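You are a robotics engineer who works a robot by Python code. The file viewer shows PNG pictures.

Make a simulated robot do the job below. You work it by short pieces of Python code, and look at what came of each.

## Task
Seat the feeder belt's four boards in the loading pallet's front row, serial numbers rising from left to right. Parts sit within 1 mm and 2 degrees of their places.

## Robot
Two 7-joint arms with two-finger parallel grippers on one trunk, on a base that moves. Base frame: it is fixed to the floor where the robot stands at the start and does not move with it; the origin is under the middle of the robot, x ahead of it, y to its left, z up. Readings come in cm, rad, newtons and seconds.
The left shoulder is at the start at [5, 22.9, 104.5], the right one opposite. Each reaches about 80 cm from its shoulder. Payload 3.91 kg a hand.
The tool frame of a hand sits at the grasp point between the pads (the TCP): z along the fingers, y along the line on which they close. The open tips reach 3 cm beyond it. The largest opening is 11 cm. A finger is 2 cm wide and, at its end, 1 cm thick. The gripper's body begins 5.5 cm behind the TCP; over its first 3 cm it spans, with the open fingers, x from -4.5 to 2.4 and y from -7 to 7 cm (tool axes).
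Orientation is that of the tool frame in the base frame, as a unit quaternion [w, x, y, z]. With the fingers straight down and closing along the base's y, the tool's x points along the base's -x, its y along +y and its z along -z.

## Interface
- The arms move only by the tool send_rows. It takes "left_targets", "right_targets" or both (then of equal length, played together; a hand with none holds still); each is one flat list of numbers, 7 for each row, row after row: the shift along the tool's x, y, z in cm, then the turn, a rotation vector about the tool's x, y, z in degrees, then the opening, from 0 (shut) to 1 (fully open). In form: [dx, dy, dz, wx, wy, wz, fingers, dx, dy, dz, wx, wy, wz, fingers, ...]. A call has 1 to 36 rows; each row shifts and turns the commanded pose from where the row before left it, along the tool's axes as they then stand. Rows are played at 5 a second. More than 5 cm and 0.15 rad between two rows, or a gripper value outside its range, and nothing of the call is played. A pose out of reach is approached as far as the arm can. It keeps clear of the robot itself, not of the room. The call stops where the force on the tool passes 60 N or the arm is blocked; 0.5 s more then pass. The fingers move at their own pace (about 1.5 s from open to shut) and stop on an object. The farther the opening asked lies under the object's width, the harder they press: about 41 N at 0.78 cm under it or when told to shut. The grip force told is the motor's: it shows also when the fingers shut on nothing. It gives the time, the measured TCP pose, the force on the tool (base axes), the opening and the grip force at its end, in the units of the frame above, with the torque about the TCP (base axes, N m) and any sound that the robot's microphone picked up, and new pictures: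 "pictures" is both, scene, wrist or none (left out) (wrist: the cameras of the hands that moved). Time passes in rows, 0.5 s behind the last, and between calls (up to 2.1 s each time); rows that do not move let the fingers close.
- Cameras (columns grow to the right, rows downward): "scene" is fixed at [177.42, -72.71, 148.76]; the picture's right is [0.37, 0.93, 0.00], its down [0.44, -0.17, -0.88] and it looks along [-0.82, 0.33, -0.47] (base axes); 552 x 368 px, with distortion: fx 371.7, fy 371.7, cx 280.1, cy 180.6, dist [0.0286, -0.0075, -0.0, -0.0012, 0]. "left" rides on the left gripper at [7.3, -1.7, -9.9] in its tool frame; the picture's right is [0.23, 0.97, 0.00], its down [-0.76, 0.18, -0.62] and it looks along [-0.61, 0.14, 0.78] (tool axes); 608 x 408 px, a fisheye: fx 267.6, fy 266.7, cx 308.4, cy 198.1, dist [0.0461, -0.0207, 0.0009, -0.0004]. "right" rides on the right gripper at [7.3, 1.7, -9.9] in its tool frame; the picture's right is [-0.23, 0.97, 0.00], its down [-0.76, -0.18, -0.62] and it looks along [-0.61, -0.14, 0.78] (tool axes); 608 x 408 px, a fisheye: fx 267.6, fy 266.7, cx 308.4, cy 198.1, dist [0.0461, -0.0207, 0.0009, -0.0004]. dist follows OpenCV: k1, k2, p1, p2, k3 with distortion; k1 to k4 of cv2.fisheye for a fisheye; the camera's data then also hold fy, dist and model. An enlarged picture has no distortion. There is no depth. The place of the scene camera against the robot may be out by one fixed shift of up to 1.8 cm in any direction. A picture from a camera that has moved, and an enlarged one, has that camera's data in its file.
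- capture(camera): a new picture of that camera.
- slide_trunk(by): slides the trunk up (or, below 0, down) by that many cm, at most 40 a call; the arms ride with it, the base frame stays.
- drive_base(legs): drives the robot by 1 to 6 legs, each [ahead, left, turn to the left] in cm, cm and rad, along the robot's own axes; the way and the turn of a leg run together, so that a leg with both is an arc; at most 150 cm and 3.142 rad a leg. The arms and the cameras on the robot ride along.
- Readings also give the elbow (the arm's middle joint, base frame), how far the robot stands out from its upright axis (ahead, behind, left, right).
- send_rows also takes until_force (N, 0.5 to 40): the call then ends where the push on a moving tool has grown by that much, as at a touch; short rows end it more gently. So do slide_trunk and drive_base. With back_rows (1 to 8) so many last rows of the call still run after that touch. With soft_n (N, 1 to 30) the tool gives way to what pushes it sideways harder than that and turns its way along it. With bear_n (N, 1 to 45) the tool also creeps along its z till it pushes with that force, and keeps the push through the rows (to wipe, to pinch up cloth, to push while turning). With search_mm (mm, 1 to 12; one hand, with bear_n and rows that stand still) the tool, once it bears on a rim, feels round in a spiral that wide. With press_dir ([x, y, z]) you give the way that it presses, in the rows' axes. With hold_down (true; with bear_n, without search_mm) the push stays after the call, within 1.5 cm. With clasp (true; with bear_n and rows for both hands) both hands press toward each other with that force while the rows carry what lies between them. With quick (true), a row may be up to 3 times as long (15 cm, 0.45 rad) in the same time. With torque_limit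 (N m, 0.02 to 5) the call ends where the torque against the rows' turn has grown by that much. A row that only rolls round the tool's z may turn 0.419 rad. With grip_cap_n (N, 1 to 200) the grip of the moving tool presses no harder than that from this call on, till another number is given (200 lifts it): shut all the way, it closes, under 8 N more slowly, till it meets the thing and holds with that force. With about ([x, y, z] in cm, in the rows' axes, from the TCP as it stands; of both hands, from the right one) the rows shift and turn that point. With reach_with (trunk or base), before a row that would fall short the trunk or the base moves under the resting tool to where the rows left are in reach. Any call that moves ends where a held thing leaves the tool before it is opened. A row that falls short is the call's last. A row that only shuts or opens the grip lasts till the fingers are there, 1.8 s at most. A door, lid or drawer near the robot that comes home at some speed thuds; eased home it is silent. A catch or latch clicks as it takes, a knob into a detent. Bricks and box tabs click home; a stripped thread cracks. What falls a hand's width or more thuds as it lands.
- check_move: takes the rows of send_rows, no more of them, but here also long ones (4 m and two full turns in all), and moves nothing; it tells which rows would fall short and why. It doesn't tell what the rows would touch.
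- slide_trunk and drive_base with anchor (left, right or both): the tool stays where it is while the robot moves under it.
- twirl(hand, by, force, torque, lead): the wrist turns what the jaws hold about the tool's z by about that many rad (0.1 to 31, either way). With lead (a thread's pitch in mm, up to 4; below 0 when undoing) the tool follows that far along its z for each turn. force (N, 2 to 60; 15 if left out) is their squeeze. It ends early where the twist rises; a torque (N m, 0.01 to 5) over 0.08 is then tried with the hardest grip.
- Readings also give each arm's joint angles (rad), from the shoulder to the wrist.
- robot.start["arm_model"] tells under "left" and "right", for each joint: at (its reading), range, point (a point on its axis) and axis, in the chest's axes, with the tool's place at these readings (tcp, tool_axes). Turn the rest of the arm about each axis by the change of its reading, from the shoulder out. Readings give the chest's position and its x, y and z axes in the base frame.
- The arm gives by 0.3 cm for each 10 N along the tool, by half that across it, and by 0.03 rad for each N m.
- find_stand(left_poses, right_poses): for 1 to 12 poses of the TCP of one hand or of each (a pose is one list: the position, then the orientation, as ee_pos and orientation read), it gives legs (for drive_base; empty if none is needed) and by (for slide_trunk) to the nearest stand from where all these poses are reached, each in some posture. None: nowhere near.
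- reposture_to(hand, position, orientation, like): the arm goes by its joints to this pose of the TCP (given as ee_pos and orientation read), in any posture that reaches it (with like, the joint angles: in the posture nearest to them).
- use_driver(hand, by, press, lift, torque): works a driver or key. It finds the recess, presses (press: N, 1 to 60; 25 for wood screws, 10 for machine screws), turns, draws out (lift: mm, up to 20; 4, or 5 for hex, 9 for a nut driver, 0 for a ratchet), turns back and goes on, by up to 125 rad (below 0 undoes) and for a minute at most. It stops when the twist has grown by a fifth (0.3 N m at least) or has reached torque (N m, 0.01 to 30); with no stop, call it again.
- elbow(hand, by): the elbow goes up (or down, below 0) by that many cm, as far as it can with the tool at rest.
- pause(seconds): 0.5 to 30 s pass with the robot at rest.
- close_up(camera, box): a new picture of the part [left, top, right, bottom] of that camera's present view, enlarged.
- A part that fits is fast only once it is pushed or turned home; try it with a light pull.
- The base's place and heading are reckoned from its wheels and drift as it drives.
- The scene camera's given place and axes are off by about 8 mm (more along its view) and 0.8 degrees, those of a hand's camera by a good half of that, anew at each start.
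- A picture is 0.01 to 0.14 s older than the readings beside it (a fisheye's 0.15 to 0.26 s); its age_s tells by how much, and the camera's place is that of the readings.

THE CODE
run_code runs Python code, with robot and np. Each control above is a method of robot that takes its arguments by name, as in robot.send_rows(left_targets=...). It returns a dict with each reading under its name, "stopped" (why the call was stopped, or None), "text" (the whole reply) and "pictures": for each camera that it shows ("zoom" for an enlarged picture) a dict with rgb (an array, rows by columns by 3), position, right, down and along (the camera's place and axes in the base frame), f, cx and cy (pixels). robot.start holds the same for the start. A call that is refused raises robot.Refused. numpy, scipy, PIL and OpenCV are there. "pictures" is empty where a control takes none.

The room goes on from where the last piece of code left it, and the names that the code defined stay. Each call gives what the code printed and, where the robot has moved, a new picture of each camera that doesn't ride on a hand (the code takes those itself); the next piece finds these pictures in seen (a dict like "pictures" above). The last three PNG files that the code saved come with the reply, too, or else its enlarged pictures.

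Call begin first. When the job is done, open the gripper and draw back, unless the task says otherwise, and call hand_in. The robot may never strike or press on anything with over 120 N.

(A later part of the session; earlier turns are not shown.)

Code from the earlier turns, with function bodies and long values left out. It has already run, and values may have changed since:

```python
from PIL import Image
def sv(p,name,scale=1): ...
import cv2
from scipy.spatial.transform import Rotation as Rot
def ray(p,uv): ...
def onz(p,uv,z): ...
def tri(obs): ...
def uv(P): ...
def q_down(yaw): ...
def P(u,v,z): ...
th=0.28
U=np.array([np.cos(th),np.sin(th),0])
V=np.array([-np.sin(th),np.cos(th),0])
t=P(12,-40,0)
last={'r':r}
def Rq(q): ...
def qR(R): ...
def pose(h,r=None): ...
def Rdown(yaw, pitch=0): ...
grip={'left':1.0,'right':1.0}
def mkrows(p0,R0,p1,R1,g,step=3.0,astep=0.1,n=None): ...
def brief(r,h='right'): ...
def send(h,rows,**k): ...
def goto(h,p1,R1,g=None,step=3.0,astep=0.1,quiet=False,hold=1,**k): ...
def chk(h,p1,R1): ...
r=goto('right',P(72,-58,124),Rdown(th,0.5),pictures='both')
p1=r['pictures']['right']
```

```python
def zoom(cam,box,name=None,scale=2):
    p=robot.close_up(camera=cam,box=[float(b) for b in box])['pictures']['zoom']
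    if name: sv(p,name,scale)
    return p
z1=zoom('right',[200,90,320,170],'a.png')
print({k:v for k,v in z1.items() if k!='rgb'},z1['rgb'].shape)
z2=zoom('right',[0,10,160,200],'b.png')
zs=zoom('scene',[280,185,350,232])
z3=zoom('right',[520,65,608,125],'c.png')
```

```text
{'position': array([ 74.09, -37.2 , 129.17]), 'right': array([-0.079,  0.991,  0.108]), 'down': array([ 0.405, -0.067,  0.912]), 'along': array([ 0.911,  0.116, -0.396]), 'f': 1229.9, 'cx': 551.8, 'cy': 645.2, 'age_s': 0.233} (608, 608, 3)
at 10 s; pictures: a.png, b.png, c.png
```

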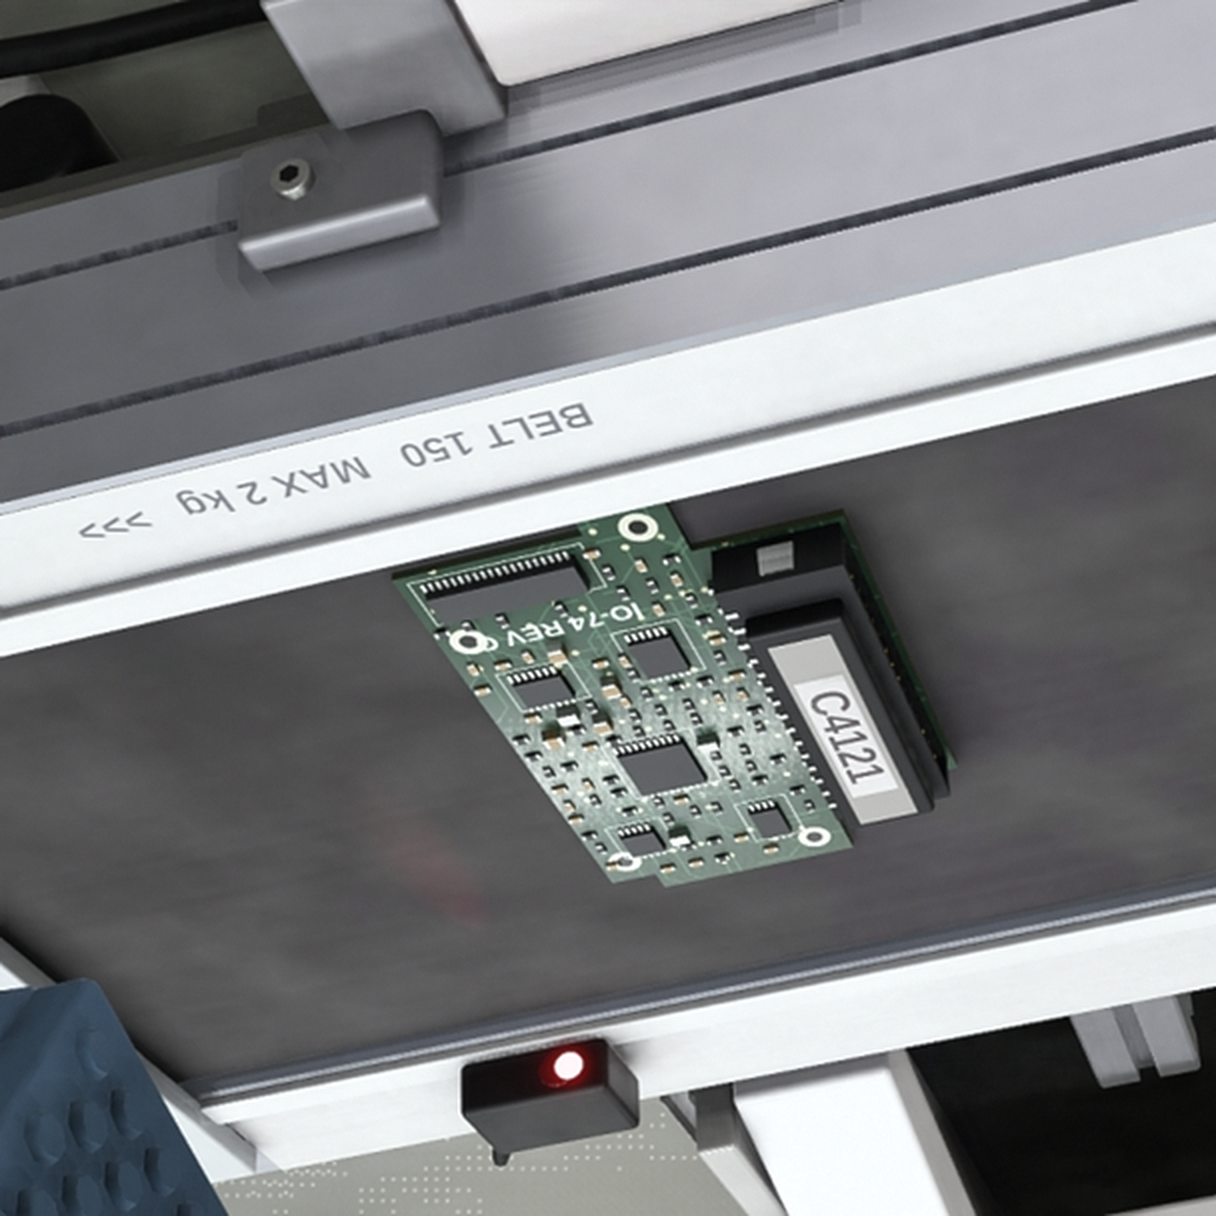

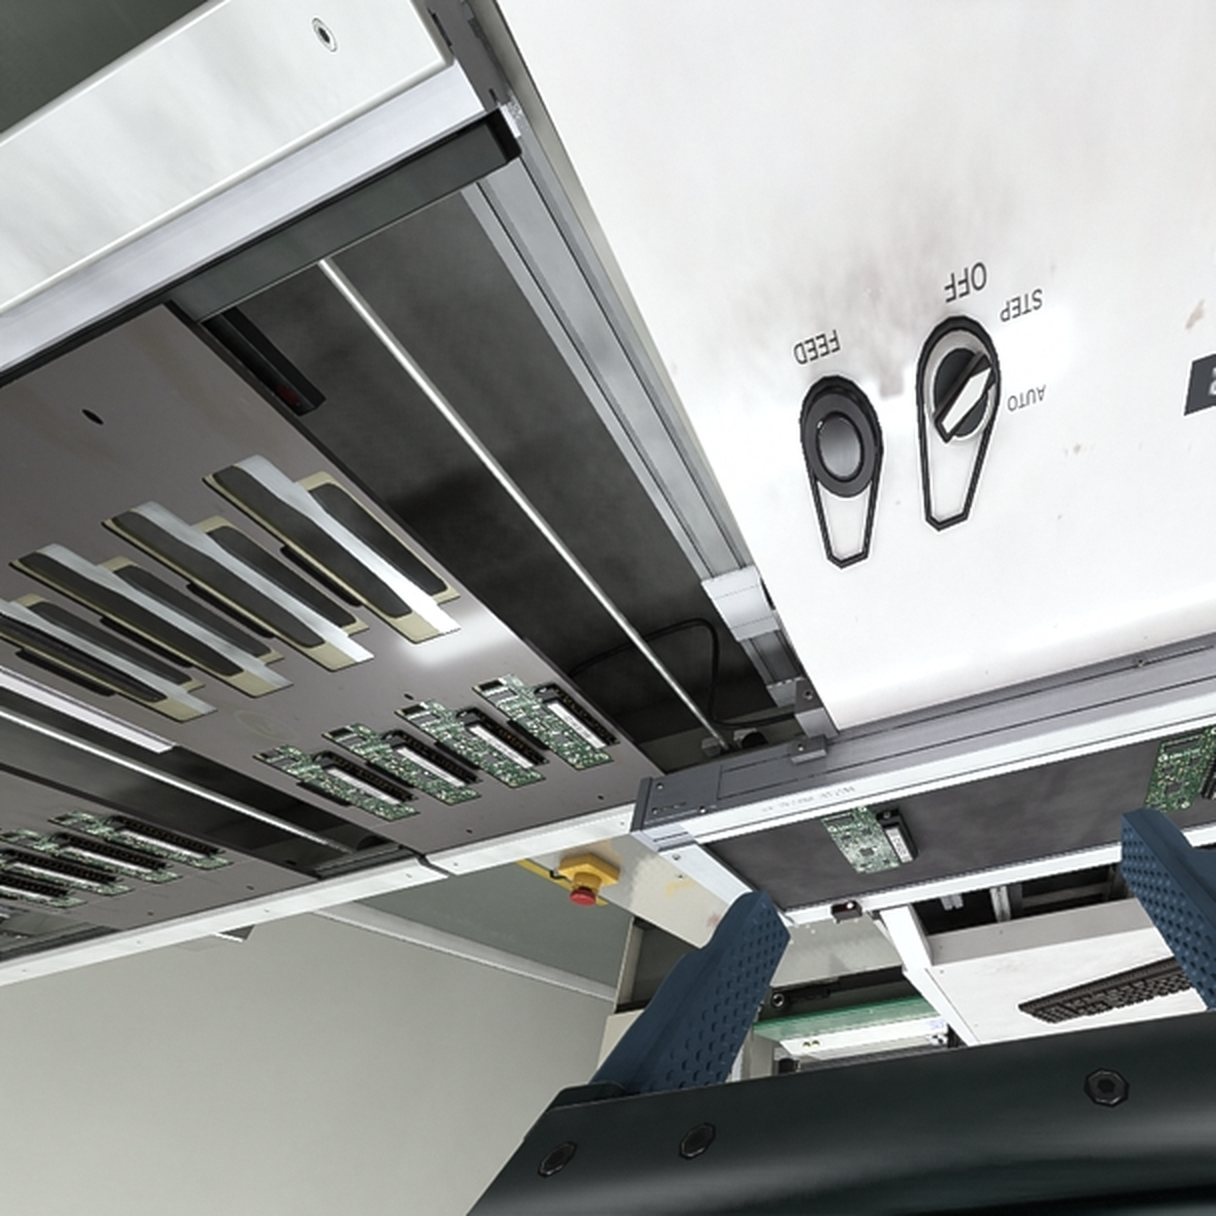

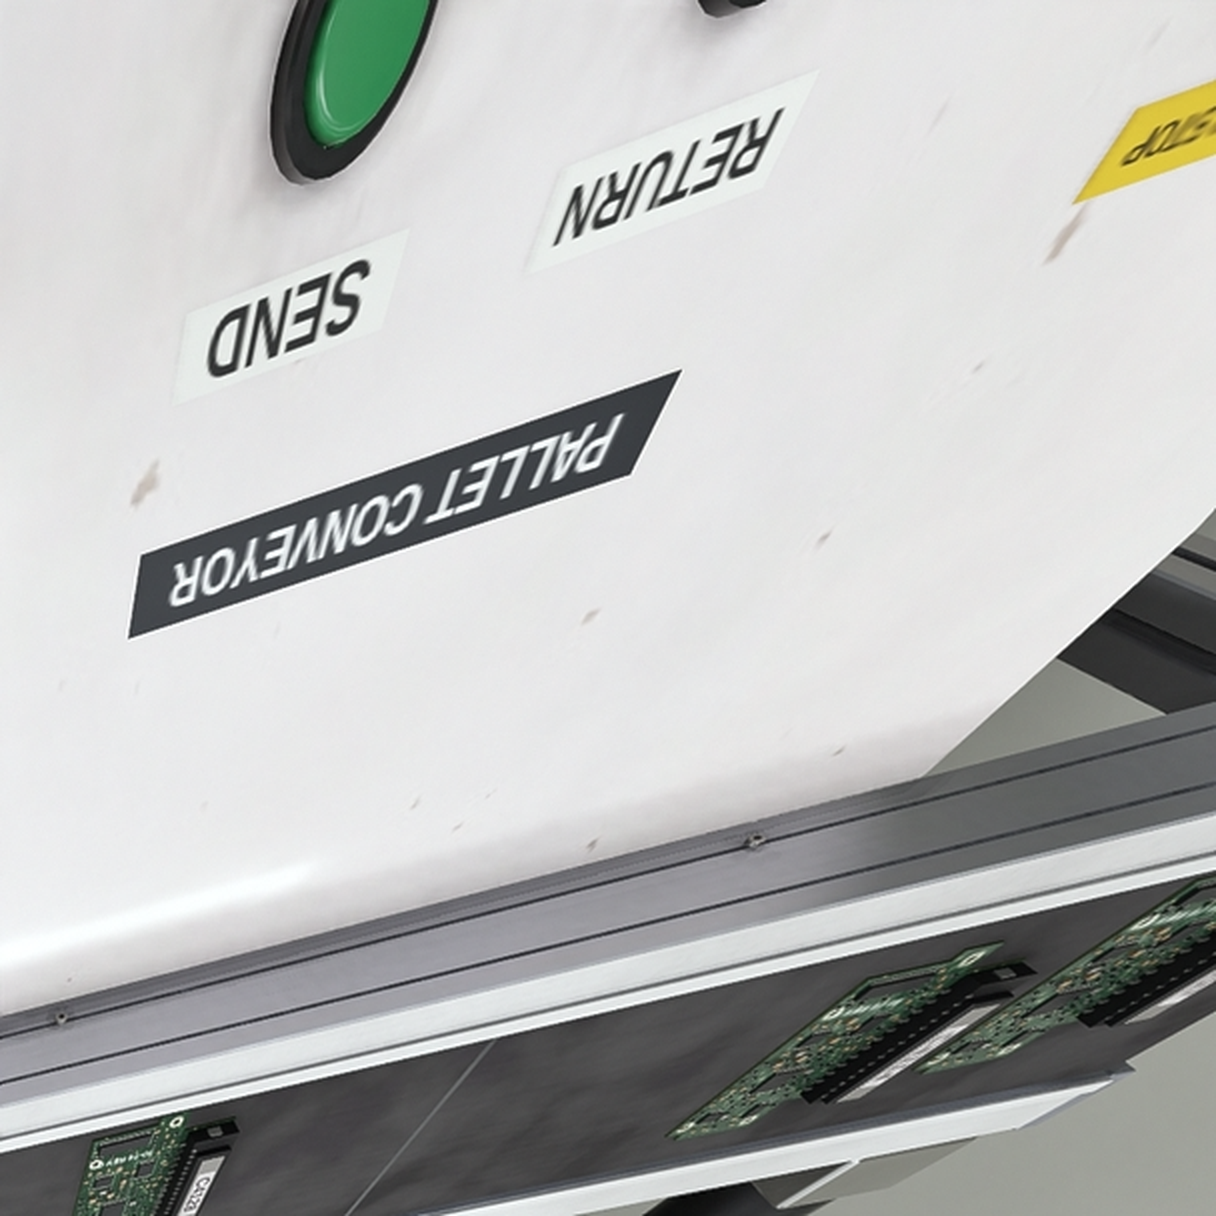

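```python
def h(p): return ((p[0]+0.5)/2-0.5,(p[1]+0.5)/2-0.5)
for a,b in [((637,527),(328,336)),((467,642),(221,464)),((814,836),(748,590)),((624,862),(541,668))]:
    X,res=tri([(z1,h(a)),(zs,h(b))]);print(uv(X),res)
zs2=zoom('scene',[125,250,215,330])
for a,b in [((92,416),(162,103)),((409,696),(210,539))]:
    X,res=tri([(z2,h(a)),(zs2,h(b))]);print(uv(X),res)
print(uv(onz(z2,[h((0,130)),h((235,0)),h((495,0)),h((835,725))],89)))
```

```text
[ 91.965 -67.33  100.418] [0.031 0.031]
[ 93.774 -71.102 100.465] [0.118 0.118]
[101.236 -67.24  100.634] [0. 0.]
[100.835 -71.025 100.639] [0.086 0.086]
[  63.465 -103.736   83.676] [0.844 0.844]
[  80.955 -108.251   83.962] [0.863 0.863]
[[ 57.398 -89.26   89.   ]
 [ 57.633 -77.42   89.   ]
 [ 59.451 -68.601  89.   ]
 [ 91.549 -69.811  89.   ]]
at 10 s; pictures: 032_zoom.png
```

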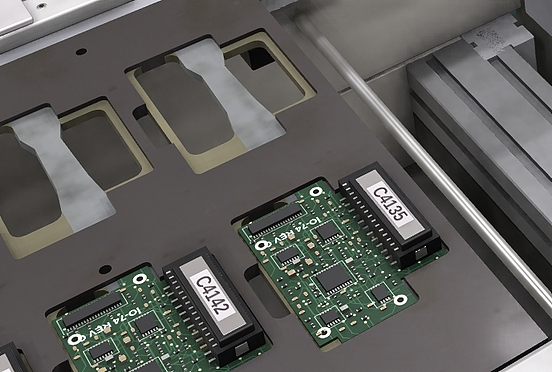

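```python
pl=robot.capture(camera='left')['pictures']['left']; sv(pl,'a.png',2)
for pit in (0,0.2,0.35):
    print(pit,robot.find_stand(right_poses=[list(P(96,-65,104))+qR(Rdown(th,pit)),list(P(96,-65,114))+qR(Rdown(th,pit))])['text'])
zoom('scene',[160,100,300,230],'b.png')
```

```text
0 legs: [[15.0, -37.5, 0.0], [0.0, 0.0, 1.571]]
by: 10.0
0.2 legs: [[15.0, -37.5, 0.0], [0.0, 0.0, 1.047]]
by: 10.0
0.35 legs: [[7.5, -15.0, 0.0], [0.0, 0.0, 1.047]]
by: 10.0
at 10 s; pictures: scene, a.png, b.png
```

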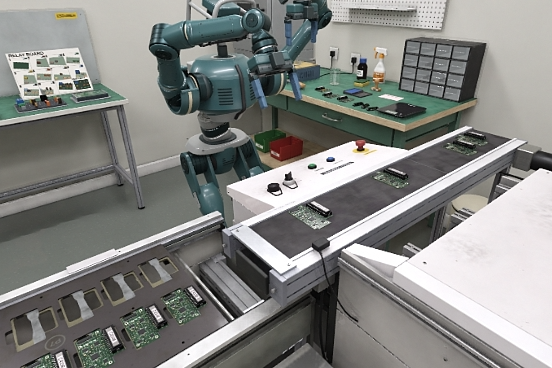

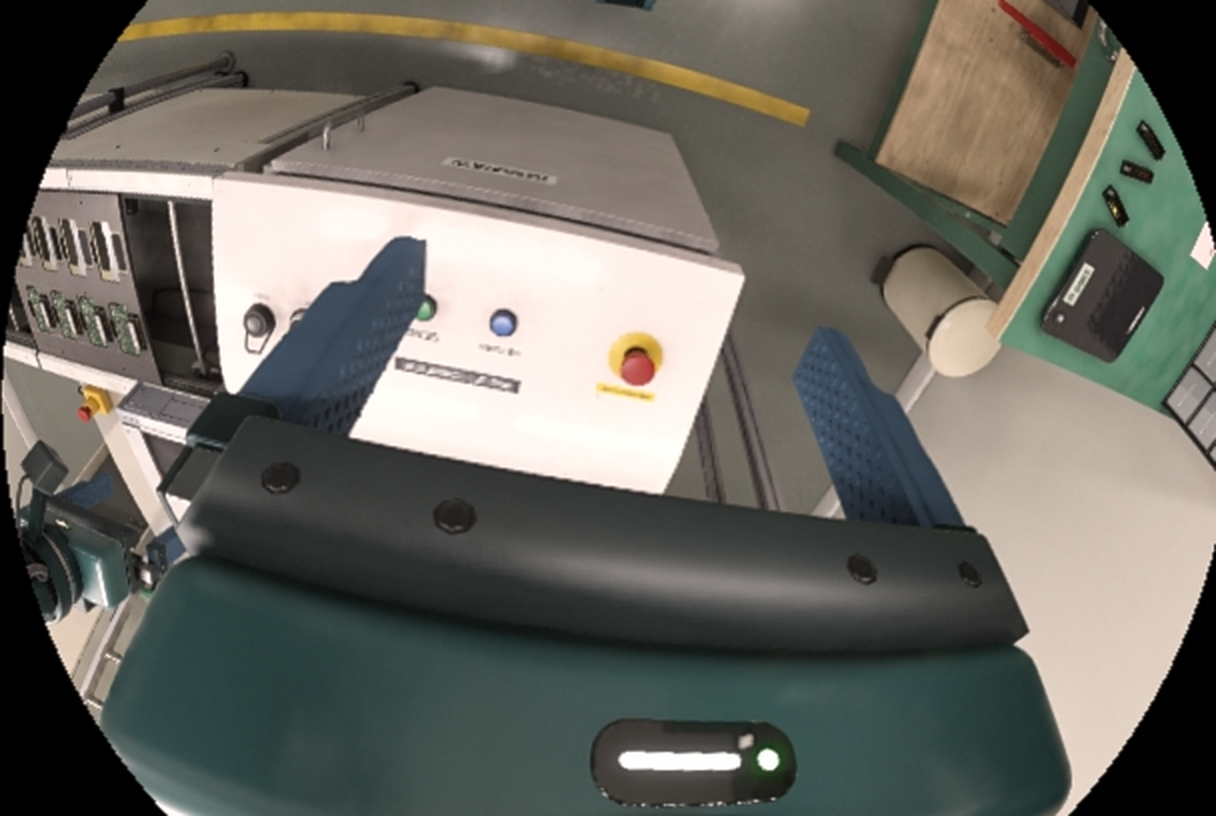

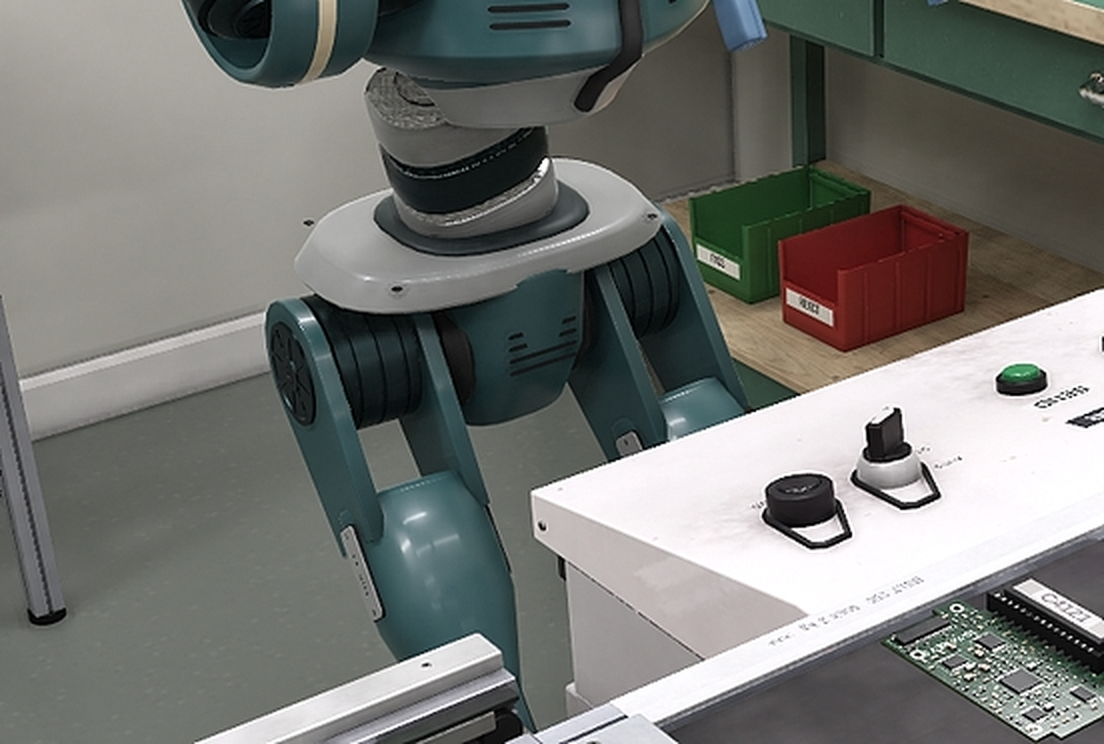

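```python
pL,RL=pose('left')
print(chk('left',P(44,-23,122),Rdown(th,-0.3)))
print(chk('left',P(44,-23,112),Rdown(th,-0.3)))
print(uv(onz(pl,[h((600,3)),h((652,9))],5)), uv(onz(pl,[h((600,3)),h((652,9))],15)), uv(onz(pl,[h((600,3)),h((652,9))],45)))
print('panel front',uv(onz(pl,[h((215,176)),h((742,266)),h((665,492))],93)))
print('door top',uv(onz(pl,[h((268,165)),h((716,247))],88)))
print('door bottom',uv(onz(pl,[h((432,87)),h((672,134))],10)))
print('handle',uv(onz(pl,[h((325,125))],75)))
print('legs',uv(onz(pl,[h((412,86)),h((228,58)),h((243,78))],0)))
```

```text
every row is in reach
every row is in reach
[[ 28.742 -30.705   5.   ]
 [ 27.274 -18.619   5.   ]] [[ 29.171 -30.312  15.   ]
 [ 27.809 -19.101  15.   ]] [[ 30.455 -29.131  45.   ]
 [ 29.413 -20.547  45.   ]]
panel front [[ 53.803 -65.59   93.   ]
 [ 53.714  -7.42   93.   ]
 [ 88.789  -5.235  93.   ]]
door top [[ 53.813 -61.446  88.   ]
 [ 54.197  -9.29   88.   ]]
door bottom [[ 55.58  -65.853  10.   ]
 [ 55.729  -6.497  10.   ]]
handle [[ 51.859 -60.632  75.   ]]
legs [[  57.514  -74.448    0.   ]
 [  51.919 -134.198    0.   ]
 [  58.013 -128.333    0.   ]]
at 10 s; pictures: scene
```

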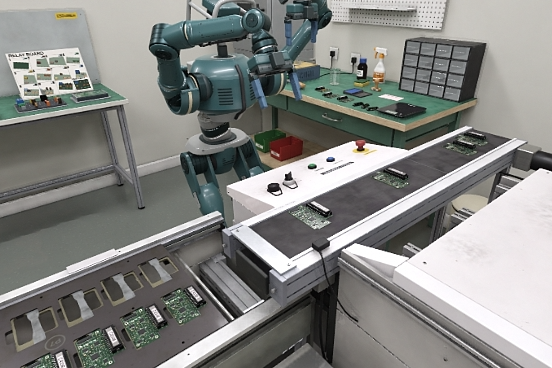

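```python
r=goto('left',P(42,-23,120),Rdown(th,-0.45),pictures='wrist')
pl2=r['pictures']['left']; sv(pl2,'a.png',2); print(r['stands out'],r['left_joint angles'])
```

```text
left t 11.9 uvz [ 41.89 -23.05 120.15] rot err [-7.47 24.85  0.12] F [-0.9, -0.1, 0.4] None T [0.0, -0.01, -0.01] w 10.99 gf 0.1 stop None
[63.2, 29.5, 48.2, 40.5] [2.403, 0.696, -1.897, 1.777, 2.628, -1.909, 1.096]
at 12 s; pictures: scene, a.png
```

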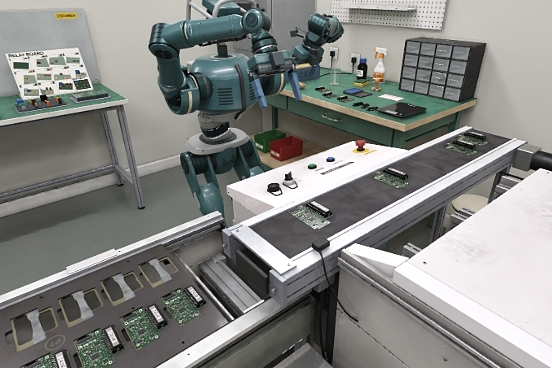

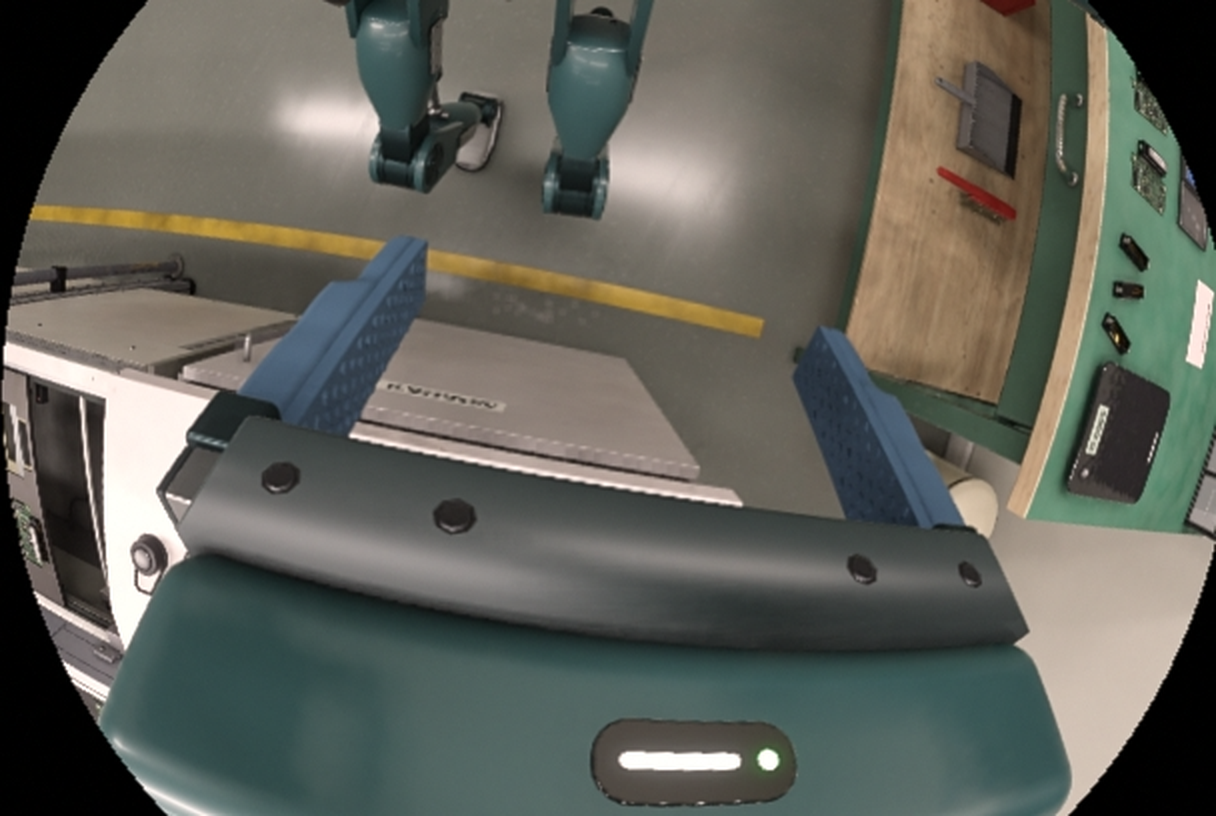

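```python
print('knee',[uv(tri([(pl,h(a)),(pl2,h(b))])[0]) for a,b in [((600,3),(545,210)),((650,10),(602,219))]])
print('rknee',uv(onz(pl2,[h((372,178)),h((425,192))],42)),'foot',uv(onz(pl2,[h((470,170)),h((502,98))],2)))
print('table',uv(onz(pl2,[h((1008,510)),h((1075,300)),h((1088,40))],89.5)), uv(onz(pl2,[h((845,335)),h((890,10))],25)),uv(onz(pl2,[h((797,355))],0)))
print('base',uv(np.array(last['r']['chest position'])))
from scipy.optimize import least_squares
AM=robot.start['arm_model']
def fk(hd,q,pts=False):
    m=AM[hd];R=np.eye(3);t=np.zeros(3);out=[]
    for i in range(7):
        a=np.array(m['axis'][i]);p=np.array(m['point'][i])
        out.append(R@p+t)
        Ri=Rot.from_rotvec(a/np.linalg.norm(a)*(q[i]-m['at'][i])).as_matrix()
        t=t+R@(p-Ri@p);R=R@Ri
    T=R@np.array(m['tcp'])+t; Rt=Rot.from_matrix(R@np.array(m['tool_axes']).T)
    return (T,Rt,out) if pts else (T,Rt)
def ik(hd,p,R,chest,head,q0,n=1,seed=0):
    Rc=Rot.from_euler('z',head);pc=Rc.inv().apply(p-chest);Rl=Rc.inv()*R
    rg=np.array(AM[hd]['range']);mid=rg.mean(1);hw=(rg[:,1]-rg[:,0])/2
    rs=np.random.RandomState(seed);sols=[]
    for k in range(n):
        qs=np.clip(q0,rg[:,0]+.01,rg[:,1]-.01) if k==0 else mid+hw*rs.uniform(-.9,.9,7)
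        def f(q):
            T,Rt=fk(hd,q);return np.r_[(T-pc),30*(Rt*Rl.inv()).as_rotvec(),0.5*((q-mid)/hw)**3]
        s=least_squares(f,qs,bounds=(rg[:,0],rg[:,1]),max_nfev=60)
        T,Rt,o=fk(hd,s.x,True)
        sols.append((np.linalg.norm(s.fun[:6]),s.x,np.min(hw-abs(s.x-mid)),uv(Rc.apply(o[3])+chest)))
    return sols
q0=np.array(last['r']['right_joint angles'])
for hdg in (0.8,1.0,1.2):
  for yaw in (0,np.pi/2):
    print('hdg',hdg,'yaw',yaw)
    for tgt,base in [(P(96,-65,104),P(22,-62,124)),(P(96,-65,116),P(22,-62,124)),(P(94,13,104),P(22,-5,124)),(P(72,-115,88),P(22,-125,120))]:
        s=ik('right',tgt,Rdown(th+yaw),base,th+hdg,q0)[0]
        print('  ',round(s[0],2),s[1].round(2),round(s[2],2),s[3].round(0))
```

```text
knee [array([ 30.98 , -29.118,  54.556]), array([ 29.688, -20.837,  45.348])]
rknee [[ 28.891 -60.814  42.   ]
 [ 30.06  -50.854  42.   ]] foot [[ 18.778 -52.519   2.   ]
 [ -0.396 -48.858   2.   ]]
table [[53.628 29.485 89.5  ]
 [27.809 30.845 89.5  ]
 [-6.735 29.682 89.5  ]] [[ 38.925  37.666  25.   ]
 [-42.22   34.951  25.   ]] [[47.195 39.242  0.   ]]
base [ 10.971 -40.26  114.59 ]
hdg 0.8 yaw 0
   0.01 [ 1.58  1.14 -1.62  1.04 -1.55  1.53 -2.44] 0.47 [ 72. -83. 124.]
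   0.01 [ 1.93  1.08 -1.79  0.96 -1.49  1.75 -2.47] 0.25 [ 72. -82. 129.]
   0.03 [ 1.57  0.5  -1.63  0.47 -1.52  1.54 -2.38] 0.43 [ 71.  -6. 124.]
   0.0 [ 1.25  1.06 -1.59  1.86 -1.81  1.33 -1.51] 0.65 [  72. -144.  115.]
hdg 0.8 yaw 1.5707963267948966
   17.08 [ 2.19  1.13 -2.57  1.74 -1.77  1.1  -3.  ] 0.0 [ 70. -85. 131.]
   19.6 [ 2.51  1.13 -2.57  1.79 -1.59  1.36 -3.  ] 0.0 [ 69. -87. 134.]
   14.15 [ 1.9   0.77 -2.2   1.44 -1.57  1.13 -3.  ] 0.0 [ 72. -15. 130.]
   0.48 [ 1.82  0.93 -2.33  1.87 -1.61  0.99 -3.  ] 0.0 [  73. -140.  123.]
hdg 1.0 yaw 0
   0.01 [ 1.28  1.5  -1.28  1.22 -1.59  1.56 -2.42] 0.45 [ 72. -83. 123.]
   0.01 [ 1.91  1.44 -1.59  1.15 -1.66  1.88 -2.45] 0.13 [ 73. -82. 126.]
   0.01 [ 1.59  0.97 -1.66  0.92 -1.52  1.53 -2.19] 0.48 [ 75. -10. 124.]
   0.0 [ 0.94  1.37 -1.32  2.02 -1.84  1.29 -1.47] 0.49 [  73. -144.  116.]
hdg 1.0 yaw 1.5707963267948966
   18.19 [ 2.31  1.45 -2.57  1.78 -1.86  1.35 -3.  ] 0.0 [ 72. -83. 126.]
   19.94 [ 2.77  1.47 -2.57  1.82 -1.63  1.78 -3.  ] 0.0 [ 71. -84. 127.]
   12.93 [ 2.09  1.03 -2.43  1.57 -1.57  1.14 -3.  ] 0.0 [ 74. -14. 131.]
   0.12 [ 1.61  1.36 -2.07  2.02 -1.78  1.16 -3.  ] 0.0 [  74. -142.  119.]
hdg 1.2 yaw 0
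   0.01 [ 0.68  1.89 -1.09  1.31 -1.22  1.28 -2.51] 0.49 [ 72. -81. 131.]
   0.01 [ 0.48  2.03 -0.74  1.24 -1.12  1.52 -2.55] 0.45 [ 70. -80. 136.]
   0.01 [ 1.5   1.35 -1.52  1.15 -1.58  1.55 -2.14] 0.45 [ 76. -11. 124.]
   0.01 [ 0.1   1.78 -0.73  2.14 -1.74  0.93 -1.4 ] 0.37 [  74. -139.  125.]
hdg 1.2 yaw 1.5707963267948966
   0.01 [-0.78  2.42 -1.09  1.31 -2.62 -0.95 -1.87] 0.15 [ 71. -58. 139.]
   0.02 [-0.66  2.57 -1.29  1.24 -2.62 -1.23 -1.86] 0.0 [ 68. -58. 143.]
   12.67 [ 2.33  1.35 -2.57  1.65 -1.67  1.3  -3.  ] 0.0 [ 76. -13. 128.]
   0.02 [-0.22  1.9  -0.51  2.14 -1.69  0.78 -2.94] 0.06 [  74. -136.  128.]
at 12 s; pictures: none, as the robot has not moved
```

```python
def base_now():
    r=last['r'];c=np.array(r['chest position']);ax=np.array(r['chest axes'][0]);return uv(c),np.arctan2(ax[1],ax[0])
def drive_to(u,v,hd=None,**k):
    c,a=base_now();d=P(u-c[0],v-c[1],0)
    l=[float(d[0]*np.cos(a)+d[1]*np.sin(a)),float(-d[0]*np.sin(a)+d[1]*np.cos(a)),0.0]
    legs=[l] if np.hypot(l[0],l[1])>0.3 else []
    if hd is not None: legs.append([0,0,float(th+hd-a)])
    r=robot.drive_base(legs=legs,**k);last['r']=r
    c,a=base_now();print('base',c.round(2),round(a-th,3),r['stopped'],r['stands out'],r['time_s'])
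    return r
r=robot.slide_trunk(by=9);last['r']=r;print(r['stopped'],r['trunk travel left (down, up)'])
drive_to(11,-62,1.0)
brief(last['r']);brief(last['r'],'left')
```

```text
None [-45.5, 4.8]
base [ 10.97 -61.66 123.56] 0.985 None [63.2, 29.5, 48.2, 40.2] 18.4
right t 18.4 uvz [ 59.65 -20.94 132.91] rot err [ 20.53 -21.43  54.8 ] F [0.3, -0.4, 0.0] None T [0.0, -0.03, -0.02] w 10.99 gf 0.0 stop None
left t 18.4 uvz [ 13.9  -26.49 129.09] rot err [-18.95  19.05  54.95] F [-1.0, -0.1, 0.0] None T [-0.01, 0.0, -0.02] w 10.99 gf 0.1 stop None
at 18 s; pictures: scene
```

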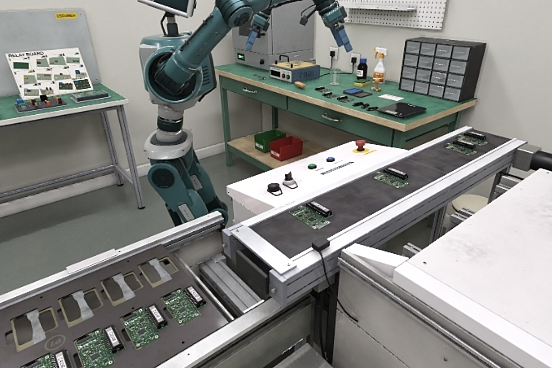

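```python
drive_to(21,-62,until_force=10)
print(chk('right',P(78,-62,122),Rdown(th)))
zoom('scene',[150,110,300,250],'b.png')
```

```text
base [ 20.97 -62.03 123.39] 0.985 None [63.2, 29.5, 48.2, 40.2] 21.1
right hand would fall short: row 15 (row 15: joint 1, 6 at its end (1 is at the shoulder); short by 2.7 cm and 0.07 rad; another posture of the arm reaches the last pose; with reach_with the robot looks for a place from which the rows are in reach)
at 21 s; pictures: scene, b.png
```

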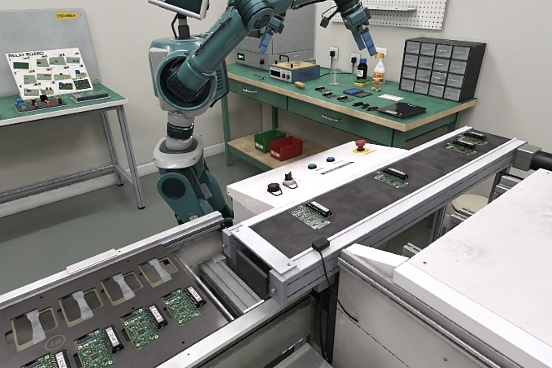

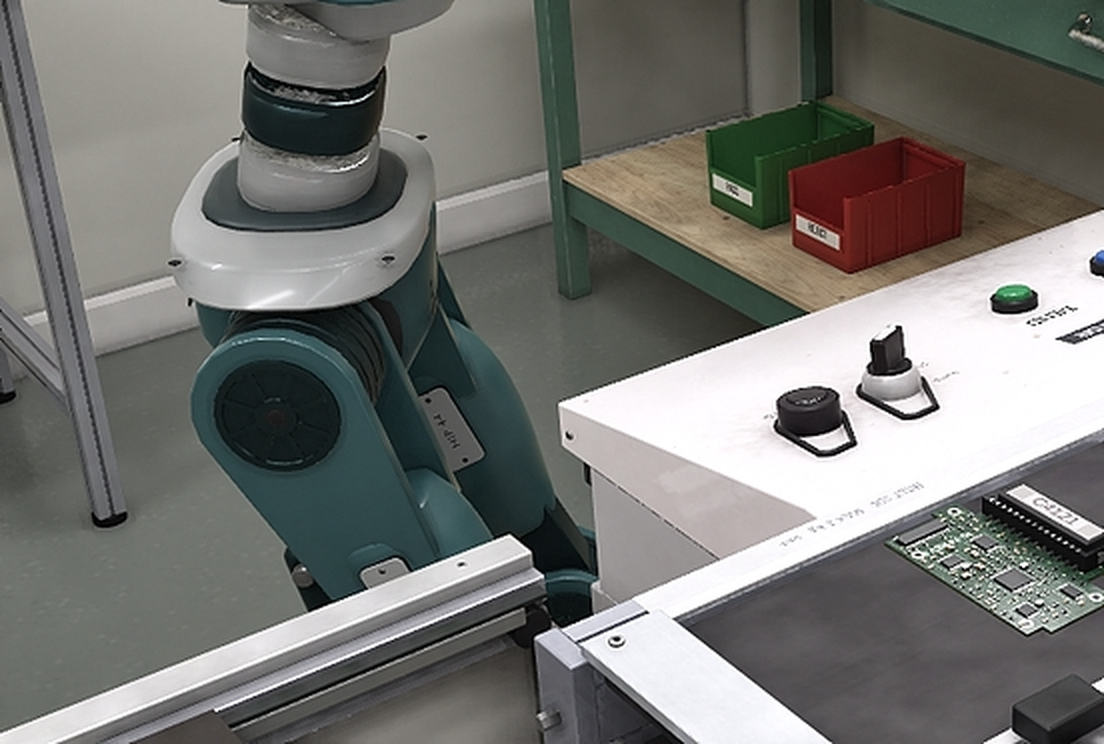

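```python
c,a=base_now()
s=ik('right',P(93,-65,118),Rdown(th),np.array(last['r']['chest position']),a,np.array([1.5,1.45,-1.4,1.2,-1.6,1.7,-2.4]))[0];print(s)
r=robot.reposture_to(hand='right',position=[float(x) for x in P(93,-65,118)],orientation=qR(Rdown(th)),like=[float(x) for x in s[1]]);last['r']=r
brief(r);print(r['right_joint angles'],uv(np.array(r['right_elbow'])))
p2=robot.capture(camera='right')['pictures']['right'];sv(p2,'a.png',2)
```

```text
(np.float64(0.01371026637662489), array([ 2.005,  1.435, -1.614,  1.221, -1.653,  1.954, -2.387]), np.float64(0.052976699924822235), array([ 71.316, -82.634, 125.914]))
right t 23.8 uvz [ 92.92 -64.9  118.01] rot err [ 0.24 -0.08 -0.17] F [0.3, -1.1, -0.3] None T [0.0, 0.0, 0.01] w 10.99 gf 0.1 stop None
[2.032, 1.436, -1.648, 1.223, -1.644, 1.944, -2.384] [ 71.378 -82.727 126.14 ]
at 24 s; pictures: scene, a.png
```

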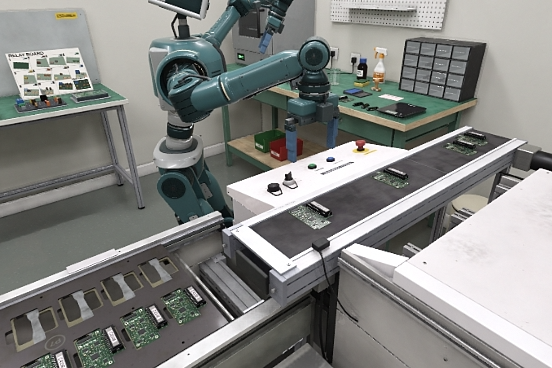

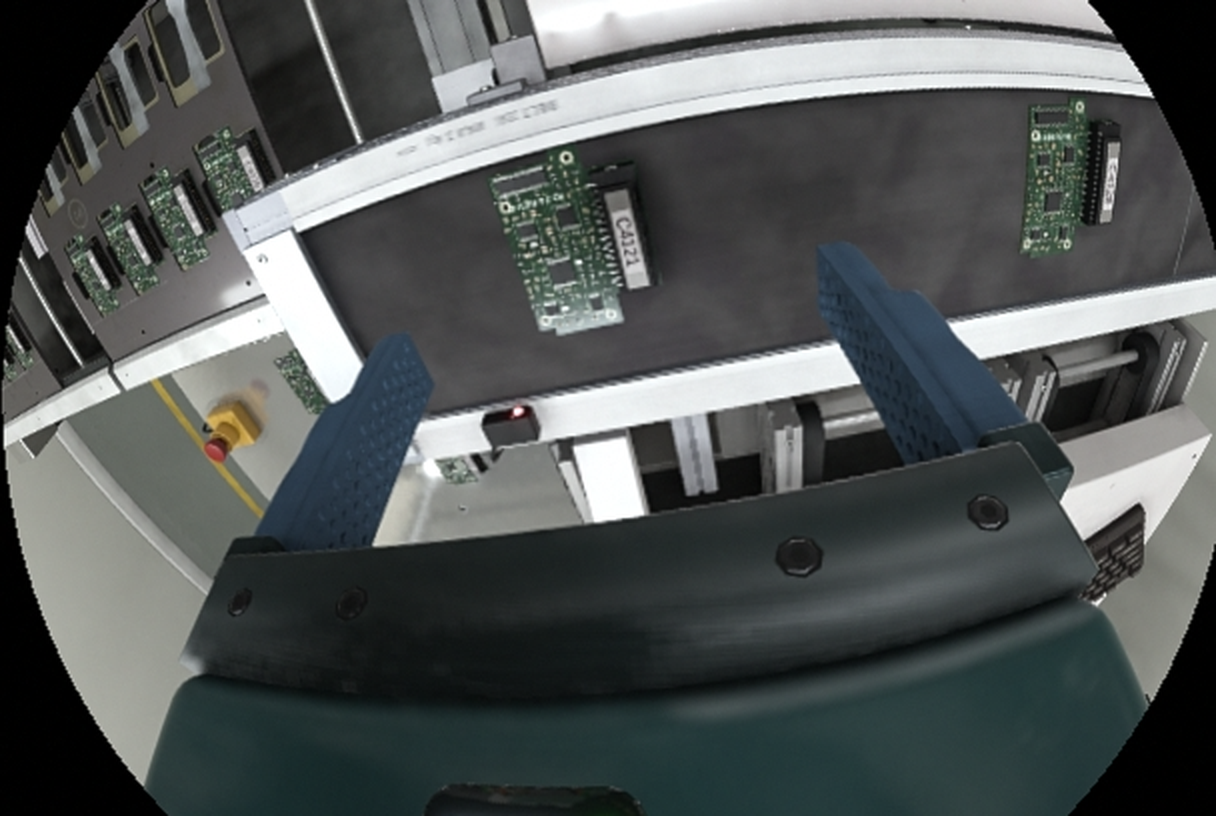

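```python
def proj(p,X):
    X=np.array(X,float).reshape(-1,3)-p['position']
    c=np.stack([X@p['right'],X@p['down'],X@p['along']],-1)
    if p.get('model')=='fisheye':
        rr=np.hypot(c[:,0],c[:,1])+1e-12;t=np.arctan2(rr,c[:,2]);k=p['dist']
        td=t*(1+k[0]*t**2+k[1]*t**4+k[2]*t**6+k[3]*t**8)
        n=c[:,:2]*(td/rr)[:,None]
    else:
        n=c[:,:2]/c[:,2:]
        if p.get('dist') is not None:
            k=p['dist'];r2=(n**2).sum(1,keepdims=True);x=n[:,:1];y=n[:,1:]
            n=n*(1+k[0]*r2+k[1]*r2**2)+np.hstack([2*k[2]*x*y+k[3]*(r2+2*x*x),k[2]*(r2+2*y*y)+2*k[3]*x*y])
    return n*[p['f'],p.get('fy',p['f'])]+[p['cx'],p['cy']]
def W(a): 
    a=np.array(a,float);return a[...,:1]*U+a[...,1:2]*V+a[...,2:3]*np.array([0,0,1.])
def ortho(p,u0,u1,v0,v1,z,res=80):
    # as robot sees it from above: up=+u, left=+v
    us=u1-(np.arange(int((u1-u0)*res))+.5)/res;vs=v1-(np.arange(int((v1-v0)*res))+.5)/res
    uu,vv=np.meshgrid(us,vs,indexing='ij')
    q=proj(p,W(np.stack([uu,vv,np.full_like(uu,z)],-1))).reshape(uu.shape+(2,)).astype(np.float32)
    return cv2.remap(p['rgb'],q[...,0],q[...,1],cv2.INTER_CUBIC)
from PIL import ImageDraw
def grid(im,u1,v1,res,step=1):
    I=Image.fromarray(im);d=ImageDraw.Draw(I)
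    for u in np.arange(np.floor(u1),u1-im.shape[0]/res,-step):
        y=(u1-u)*res;d.line([(0,y),(12,y)],fill=(255,255,0));d.text((14,y-5),'%g'%u,fill=(255,255,0))
    for v in np.arange(np.floor(v1),v1-im.shape[1]/res,-step):
        x=(v1-v)*res;d.line([(x,0),(x,12)],fill=(255,255,0));d.text((x-8,14),'%g'%v,fill=(255,255,0))
    return I
def zoom_pts(cam,pf,X,name=None,margin=3):
    q=proj(pf,X);lo=q.min(0)-margin;hi=q.max(0)+margin
    c=(lo+hi)/2;s=(hi-lo).max()/2
    H,Wd=pf['rgb'].shape[:2]
    box=[max(0,c[0]-s),max(0,c[1]-s),min(Wd,c[0]+s),min(H,c[1]+s)]
    return zoom(cam,box,name)
def rect(u0,u1,v0,v1,z): return W([[u0,v0,z],[u0,v1,z],[u1,v0,z],[u1,v1,z]])
z=zoom_pts('right',p2,rect(90.5,103,-72.5,-63,100.5),'a.png')
print({k:v for k,v in z.items() if k!='rgb'})
grid(ortho(z,89,104,-74,-61,100.5,70),104,-61,70).save('b.png')
```

```text
{'position': array([ 99.83, -37.15, 127.86]), 'right': array([-0.049,  0.999,  0.006]), 'down': array([0.782, 0.035, 0.623]), 'along': array([ 0.622,  0.035, -0.782]), 'f': 1143.2, 'cx': 410.2, 'cy': 669.6, 'age_s': 0.237}
at 24 s; pictures: a.png, b.png
```

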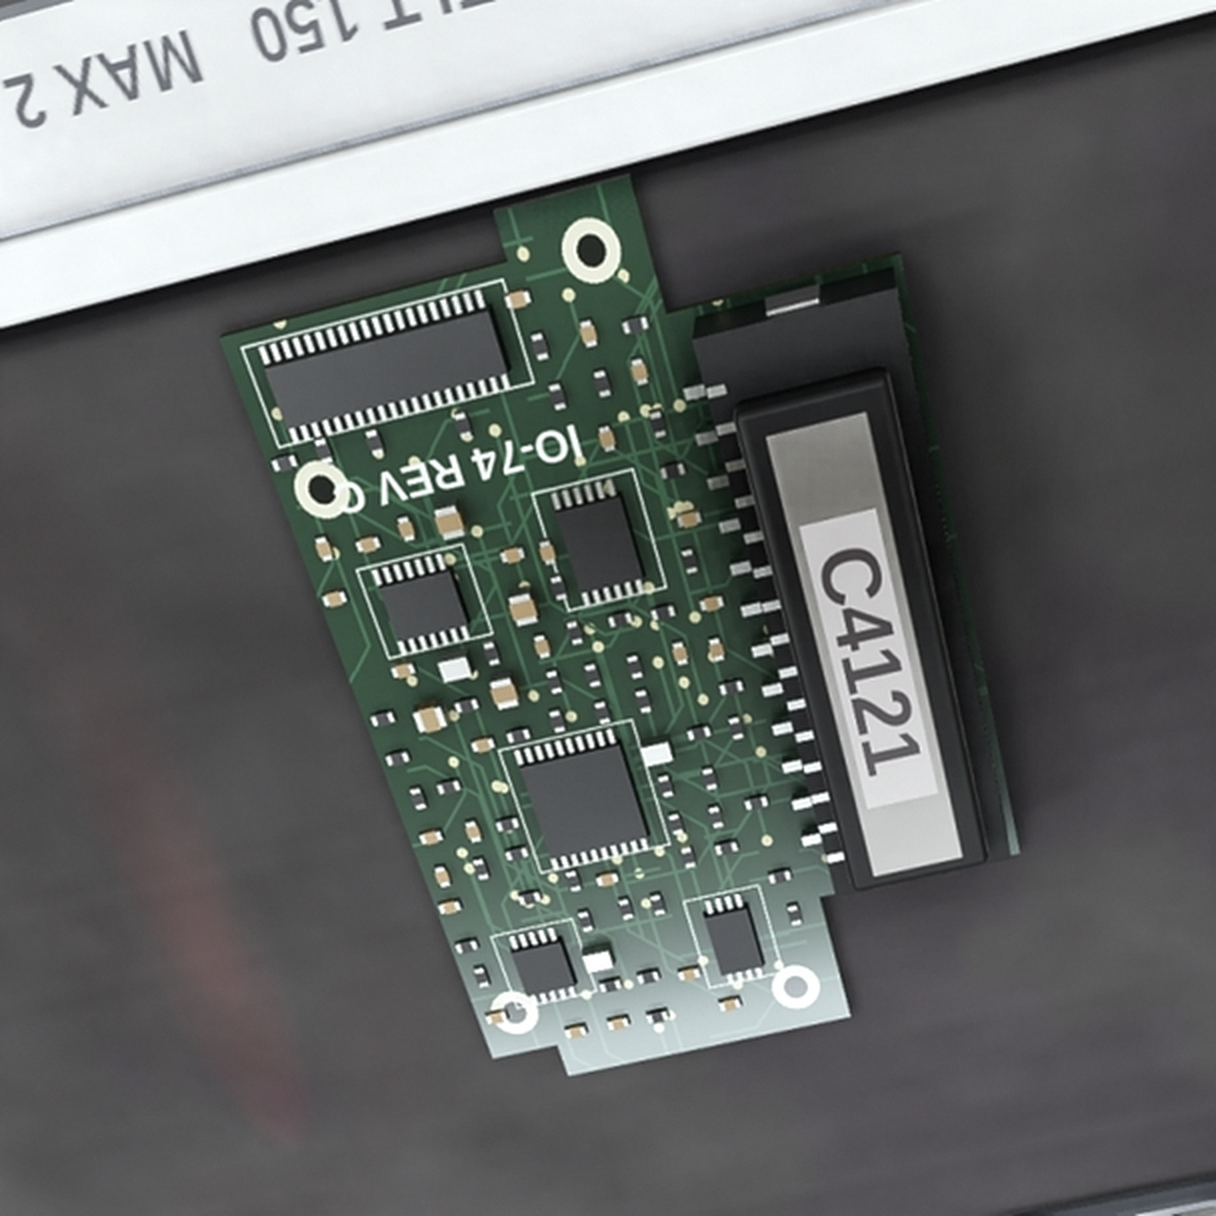

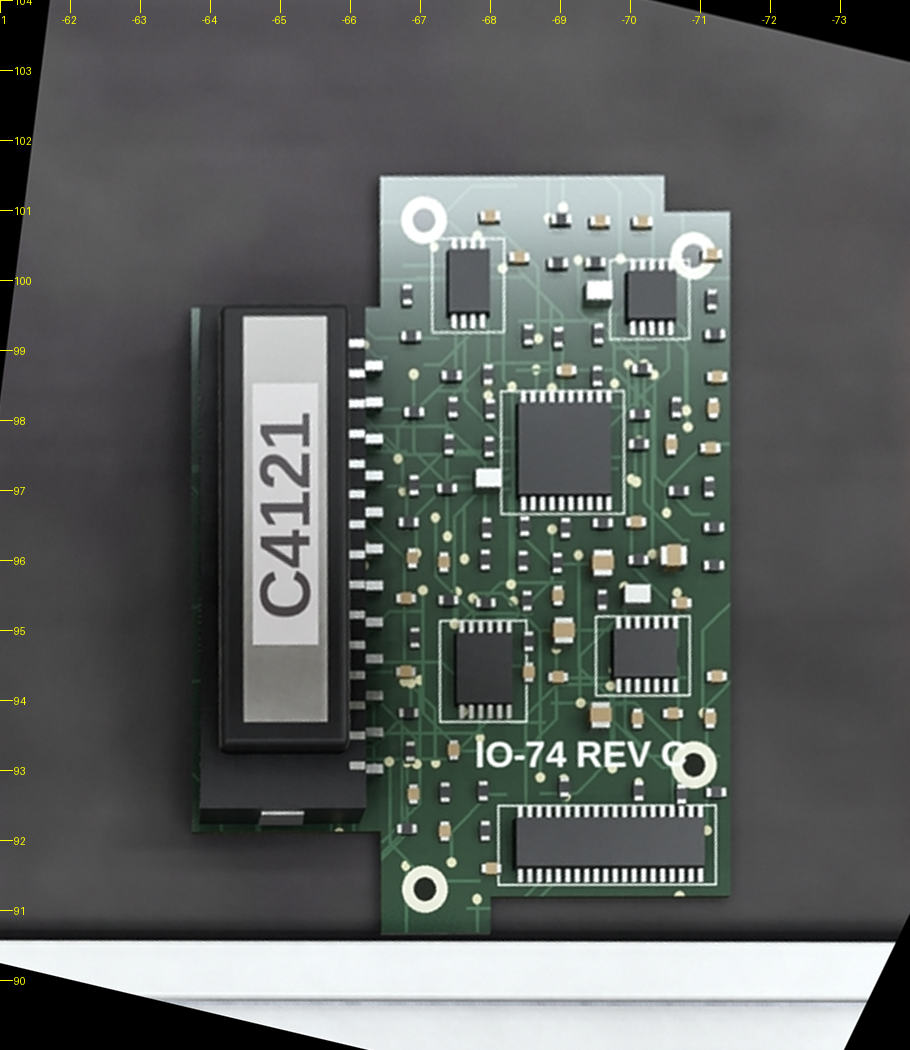

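```python
def Rt(yaw=0,pitch=0,roll=0):
    return Rot.from_euler('z',th+yaw)*Rot.from_euler('x',roll)*Rot.from_euler('y',-pitch)*Rot.from_quat([0,1,0,0])
views=[dict(z=z,r=last['r'])]
poses=[(96,-66,111,0,0,0),(95,-70,113,0.35,0.05,0),(96,-62,112,-0.7,0,0),(91,-66,112,0,0.4,0),(94,-63,114,0,0.1,0.35),(94,-70,114,0,0.1,-0.35),(88,-66,112,-0.3,0.15,0),(97,-67,109,0,0,0)]
for ps in poses:
    t=chk('right',P(*ps[:3]),Rt(*ps[3:]))
    if 'every row' not in t: print(ps,t);continue
    r=goto('right',P(*ps[:3]),Rt(*ps[3:]),hold=3,pictures='wrist',until_force=None) if False else goto('right',P(*ps[:3]),Rt(*ps[3:]),hold=3,pictures='wrist')
    zz=zoom_pts('right',r['pictures']['right'],rect(90.5,102,-71.5,-63.5,100.5))
    views.append(dict(z=zz,r=r))
ims=[ortho(v['z'],89,104,-74,-61,100.5,26) for v in views]
while len(ims)<9: ims.append(ims[0]*0)
Image.fromarray(np.vstack([np.hstack(ims[i:i+3]) for i in (0,3,6)])).save('a.png')
```

```text
right t 25.2 uvz [ 96.06 -66.12 110.79] rot err [-0.37  0.18  0.17] F [0.6, 0.8, 0.2] [-0.02, 0.0, -0.17] T [-0.04, -0.01, 0.0] w 10.99 gf 0.1 stop None
right t 26.7 uvz [ 95.   -70.09 113.21] rot err [ 1.43 -2.71 20.31] F [0.0, 0.1, -0.8] [-0.13, -0.18, 0.39] T [0.02, 0.06, -0.02] w 10.99 gf 0.0 stop None
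right t 29.6 uvz [ 96.13 -61.99 112.01] rot err [  0.2    0.26 -40.28] F [0.2, 0.8, -0.3] [0.14, -0.06, -0.01] T [-0.01, -0.01, 0.02] w 10.99 gf 0.1 stop None
right t 32.1 uvz [ 90.97 -65.89 112.01] rot err [  5.93 -22.24   0.03] F [-0.3, -0.1, 0.6] [0.07, 0.21, 0.23] T [-0.02, 0.03, 0.03] w 10.99 gf 0.1 stop None
right t 33.8 uvz [ 93.97 -62.98 113.95] rot err [20.91  0.27 -1.07] F [-0.3, 0.8, -0.1] [-0.03, -0.06, -0.05] T [-0.01, 0.01, 0.0] w 10.99 gf 0.1 stop None
right t 36.3 uvz [ 94.01 -70.08 114.13] rot err [-17.52 -11.08   1.13] F [-0.5, 0.1, 0.3] [0.29, -0.1, -0.1] T [-0.02, 0.02, 0.01] w 10.99 gf 0.0 stop None
right t 37.9 uvz [ 87.82 -66.14 111.86] rot err [  1.24  -8.78 -16.93] F [0.0, -0.4, 0.3] [-0.08, 0.08, 0.12] T [0.01, 0.01, 0.01] w 10.99 gf 0.1 stop None
right t 39.4 uvz [ 97.24 -66.86 108.79] rot err [-0.26  0.19 -0.3 ] F [-0.1, 0.4, -0.7] [0.26, 0.19, -0.09] T [-0.01, 0.0, 0.02] w 10.99 gf 0.2 stop None
at 39 s; pictures: scene, a.png
```

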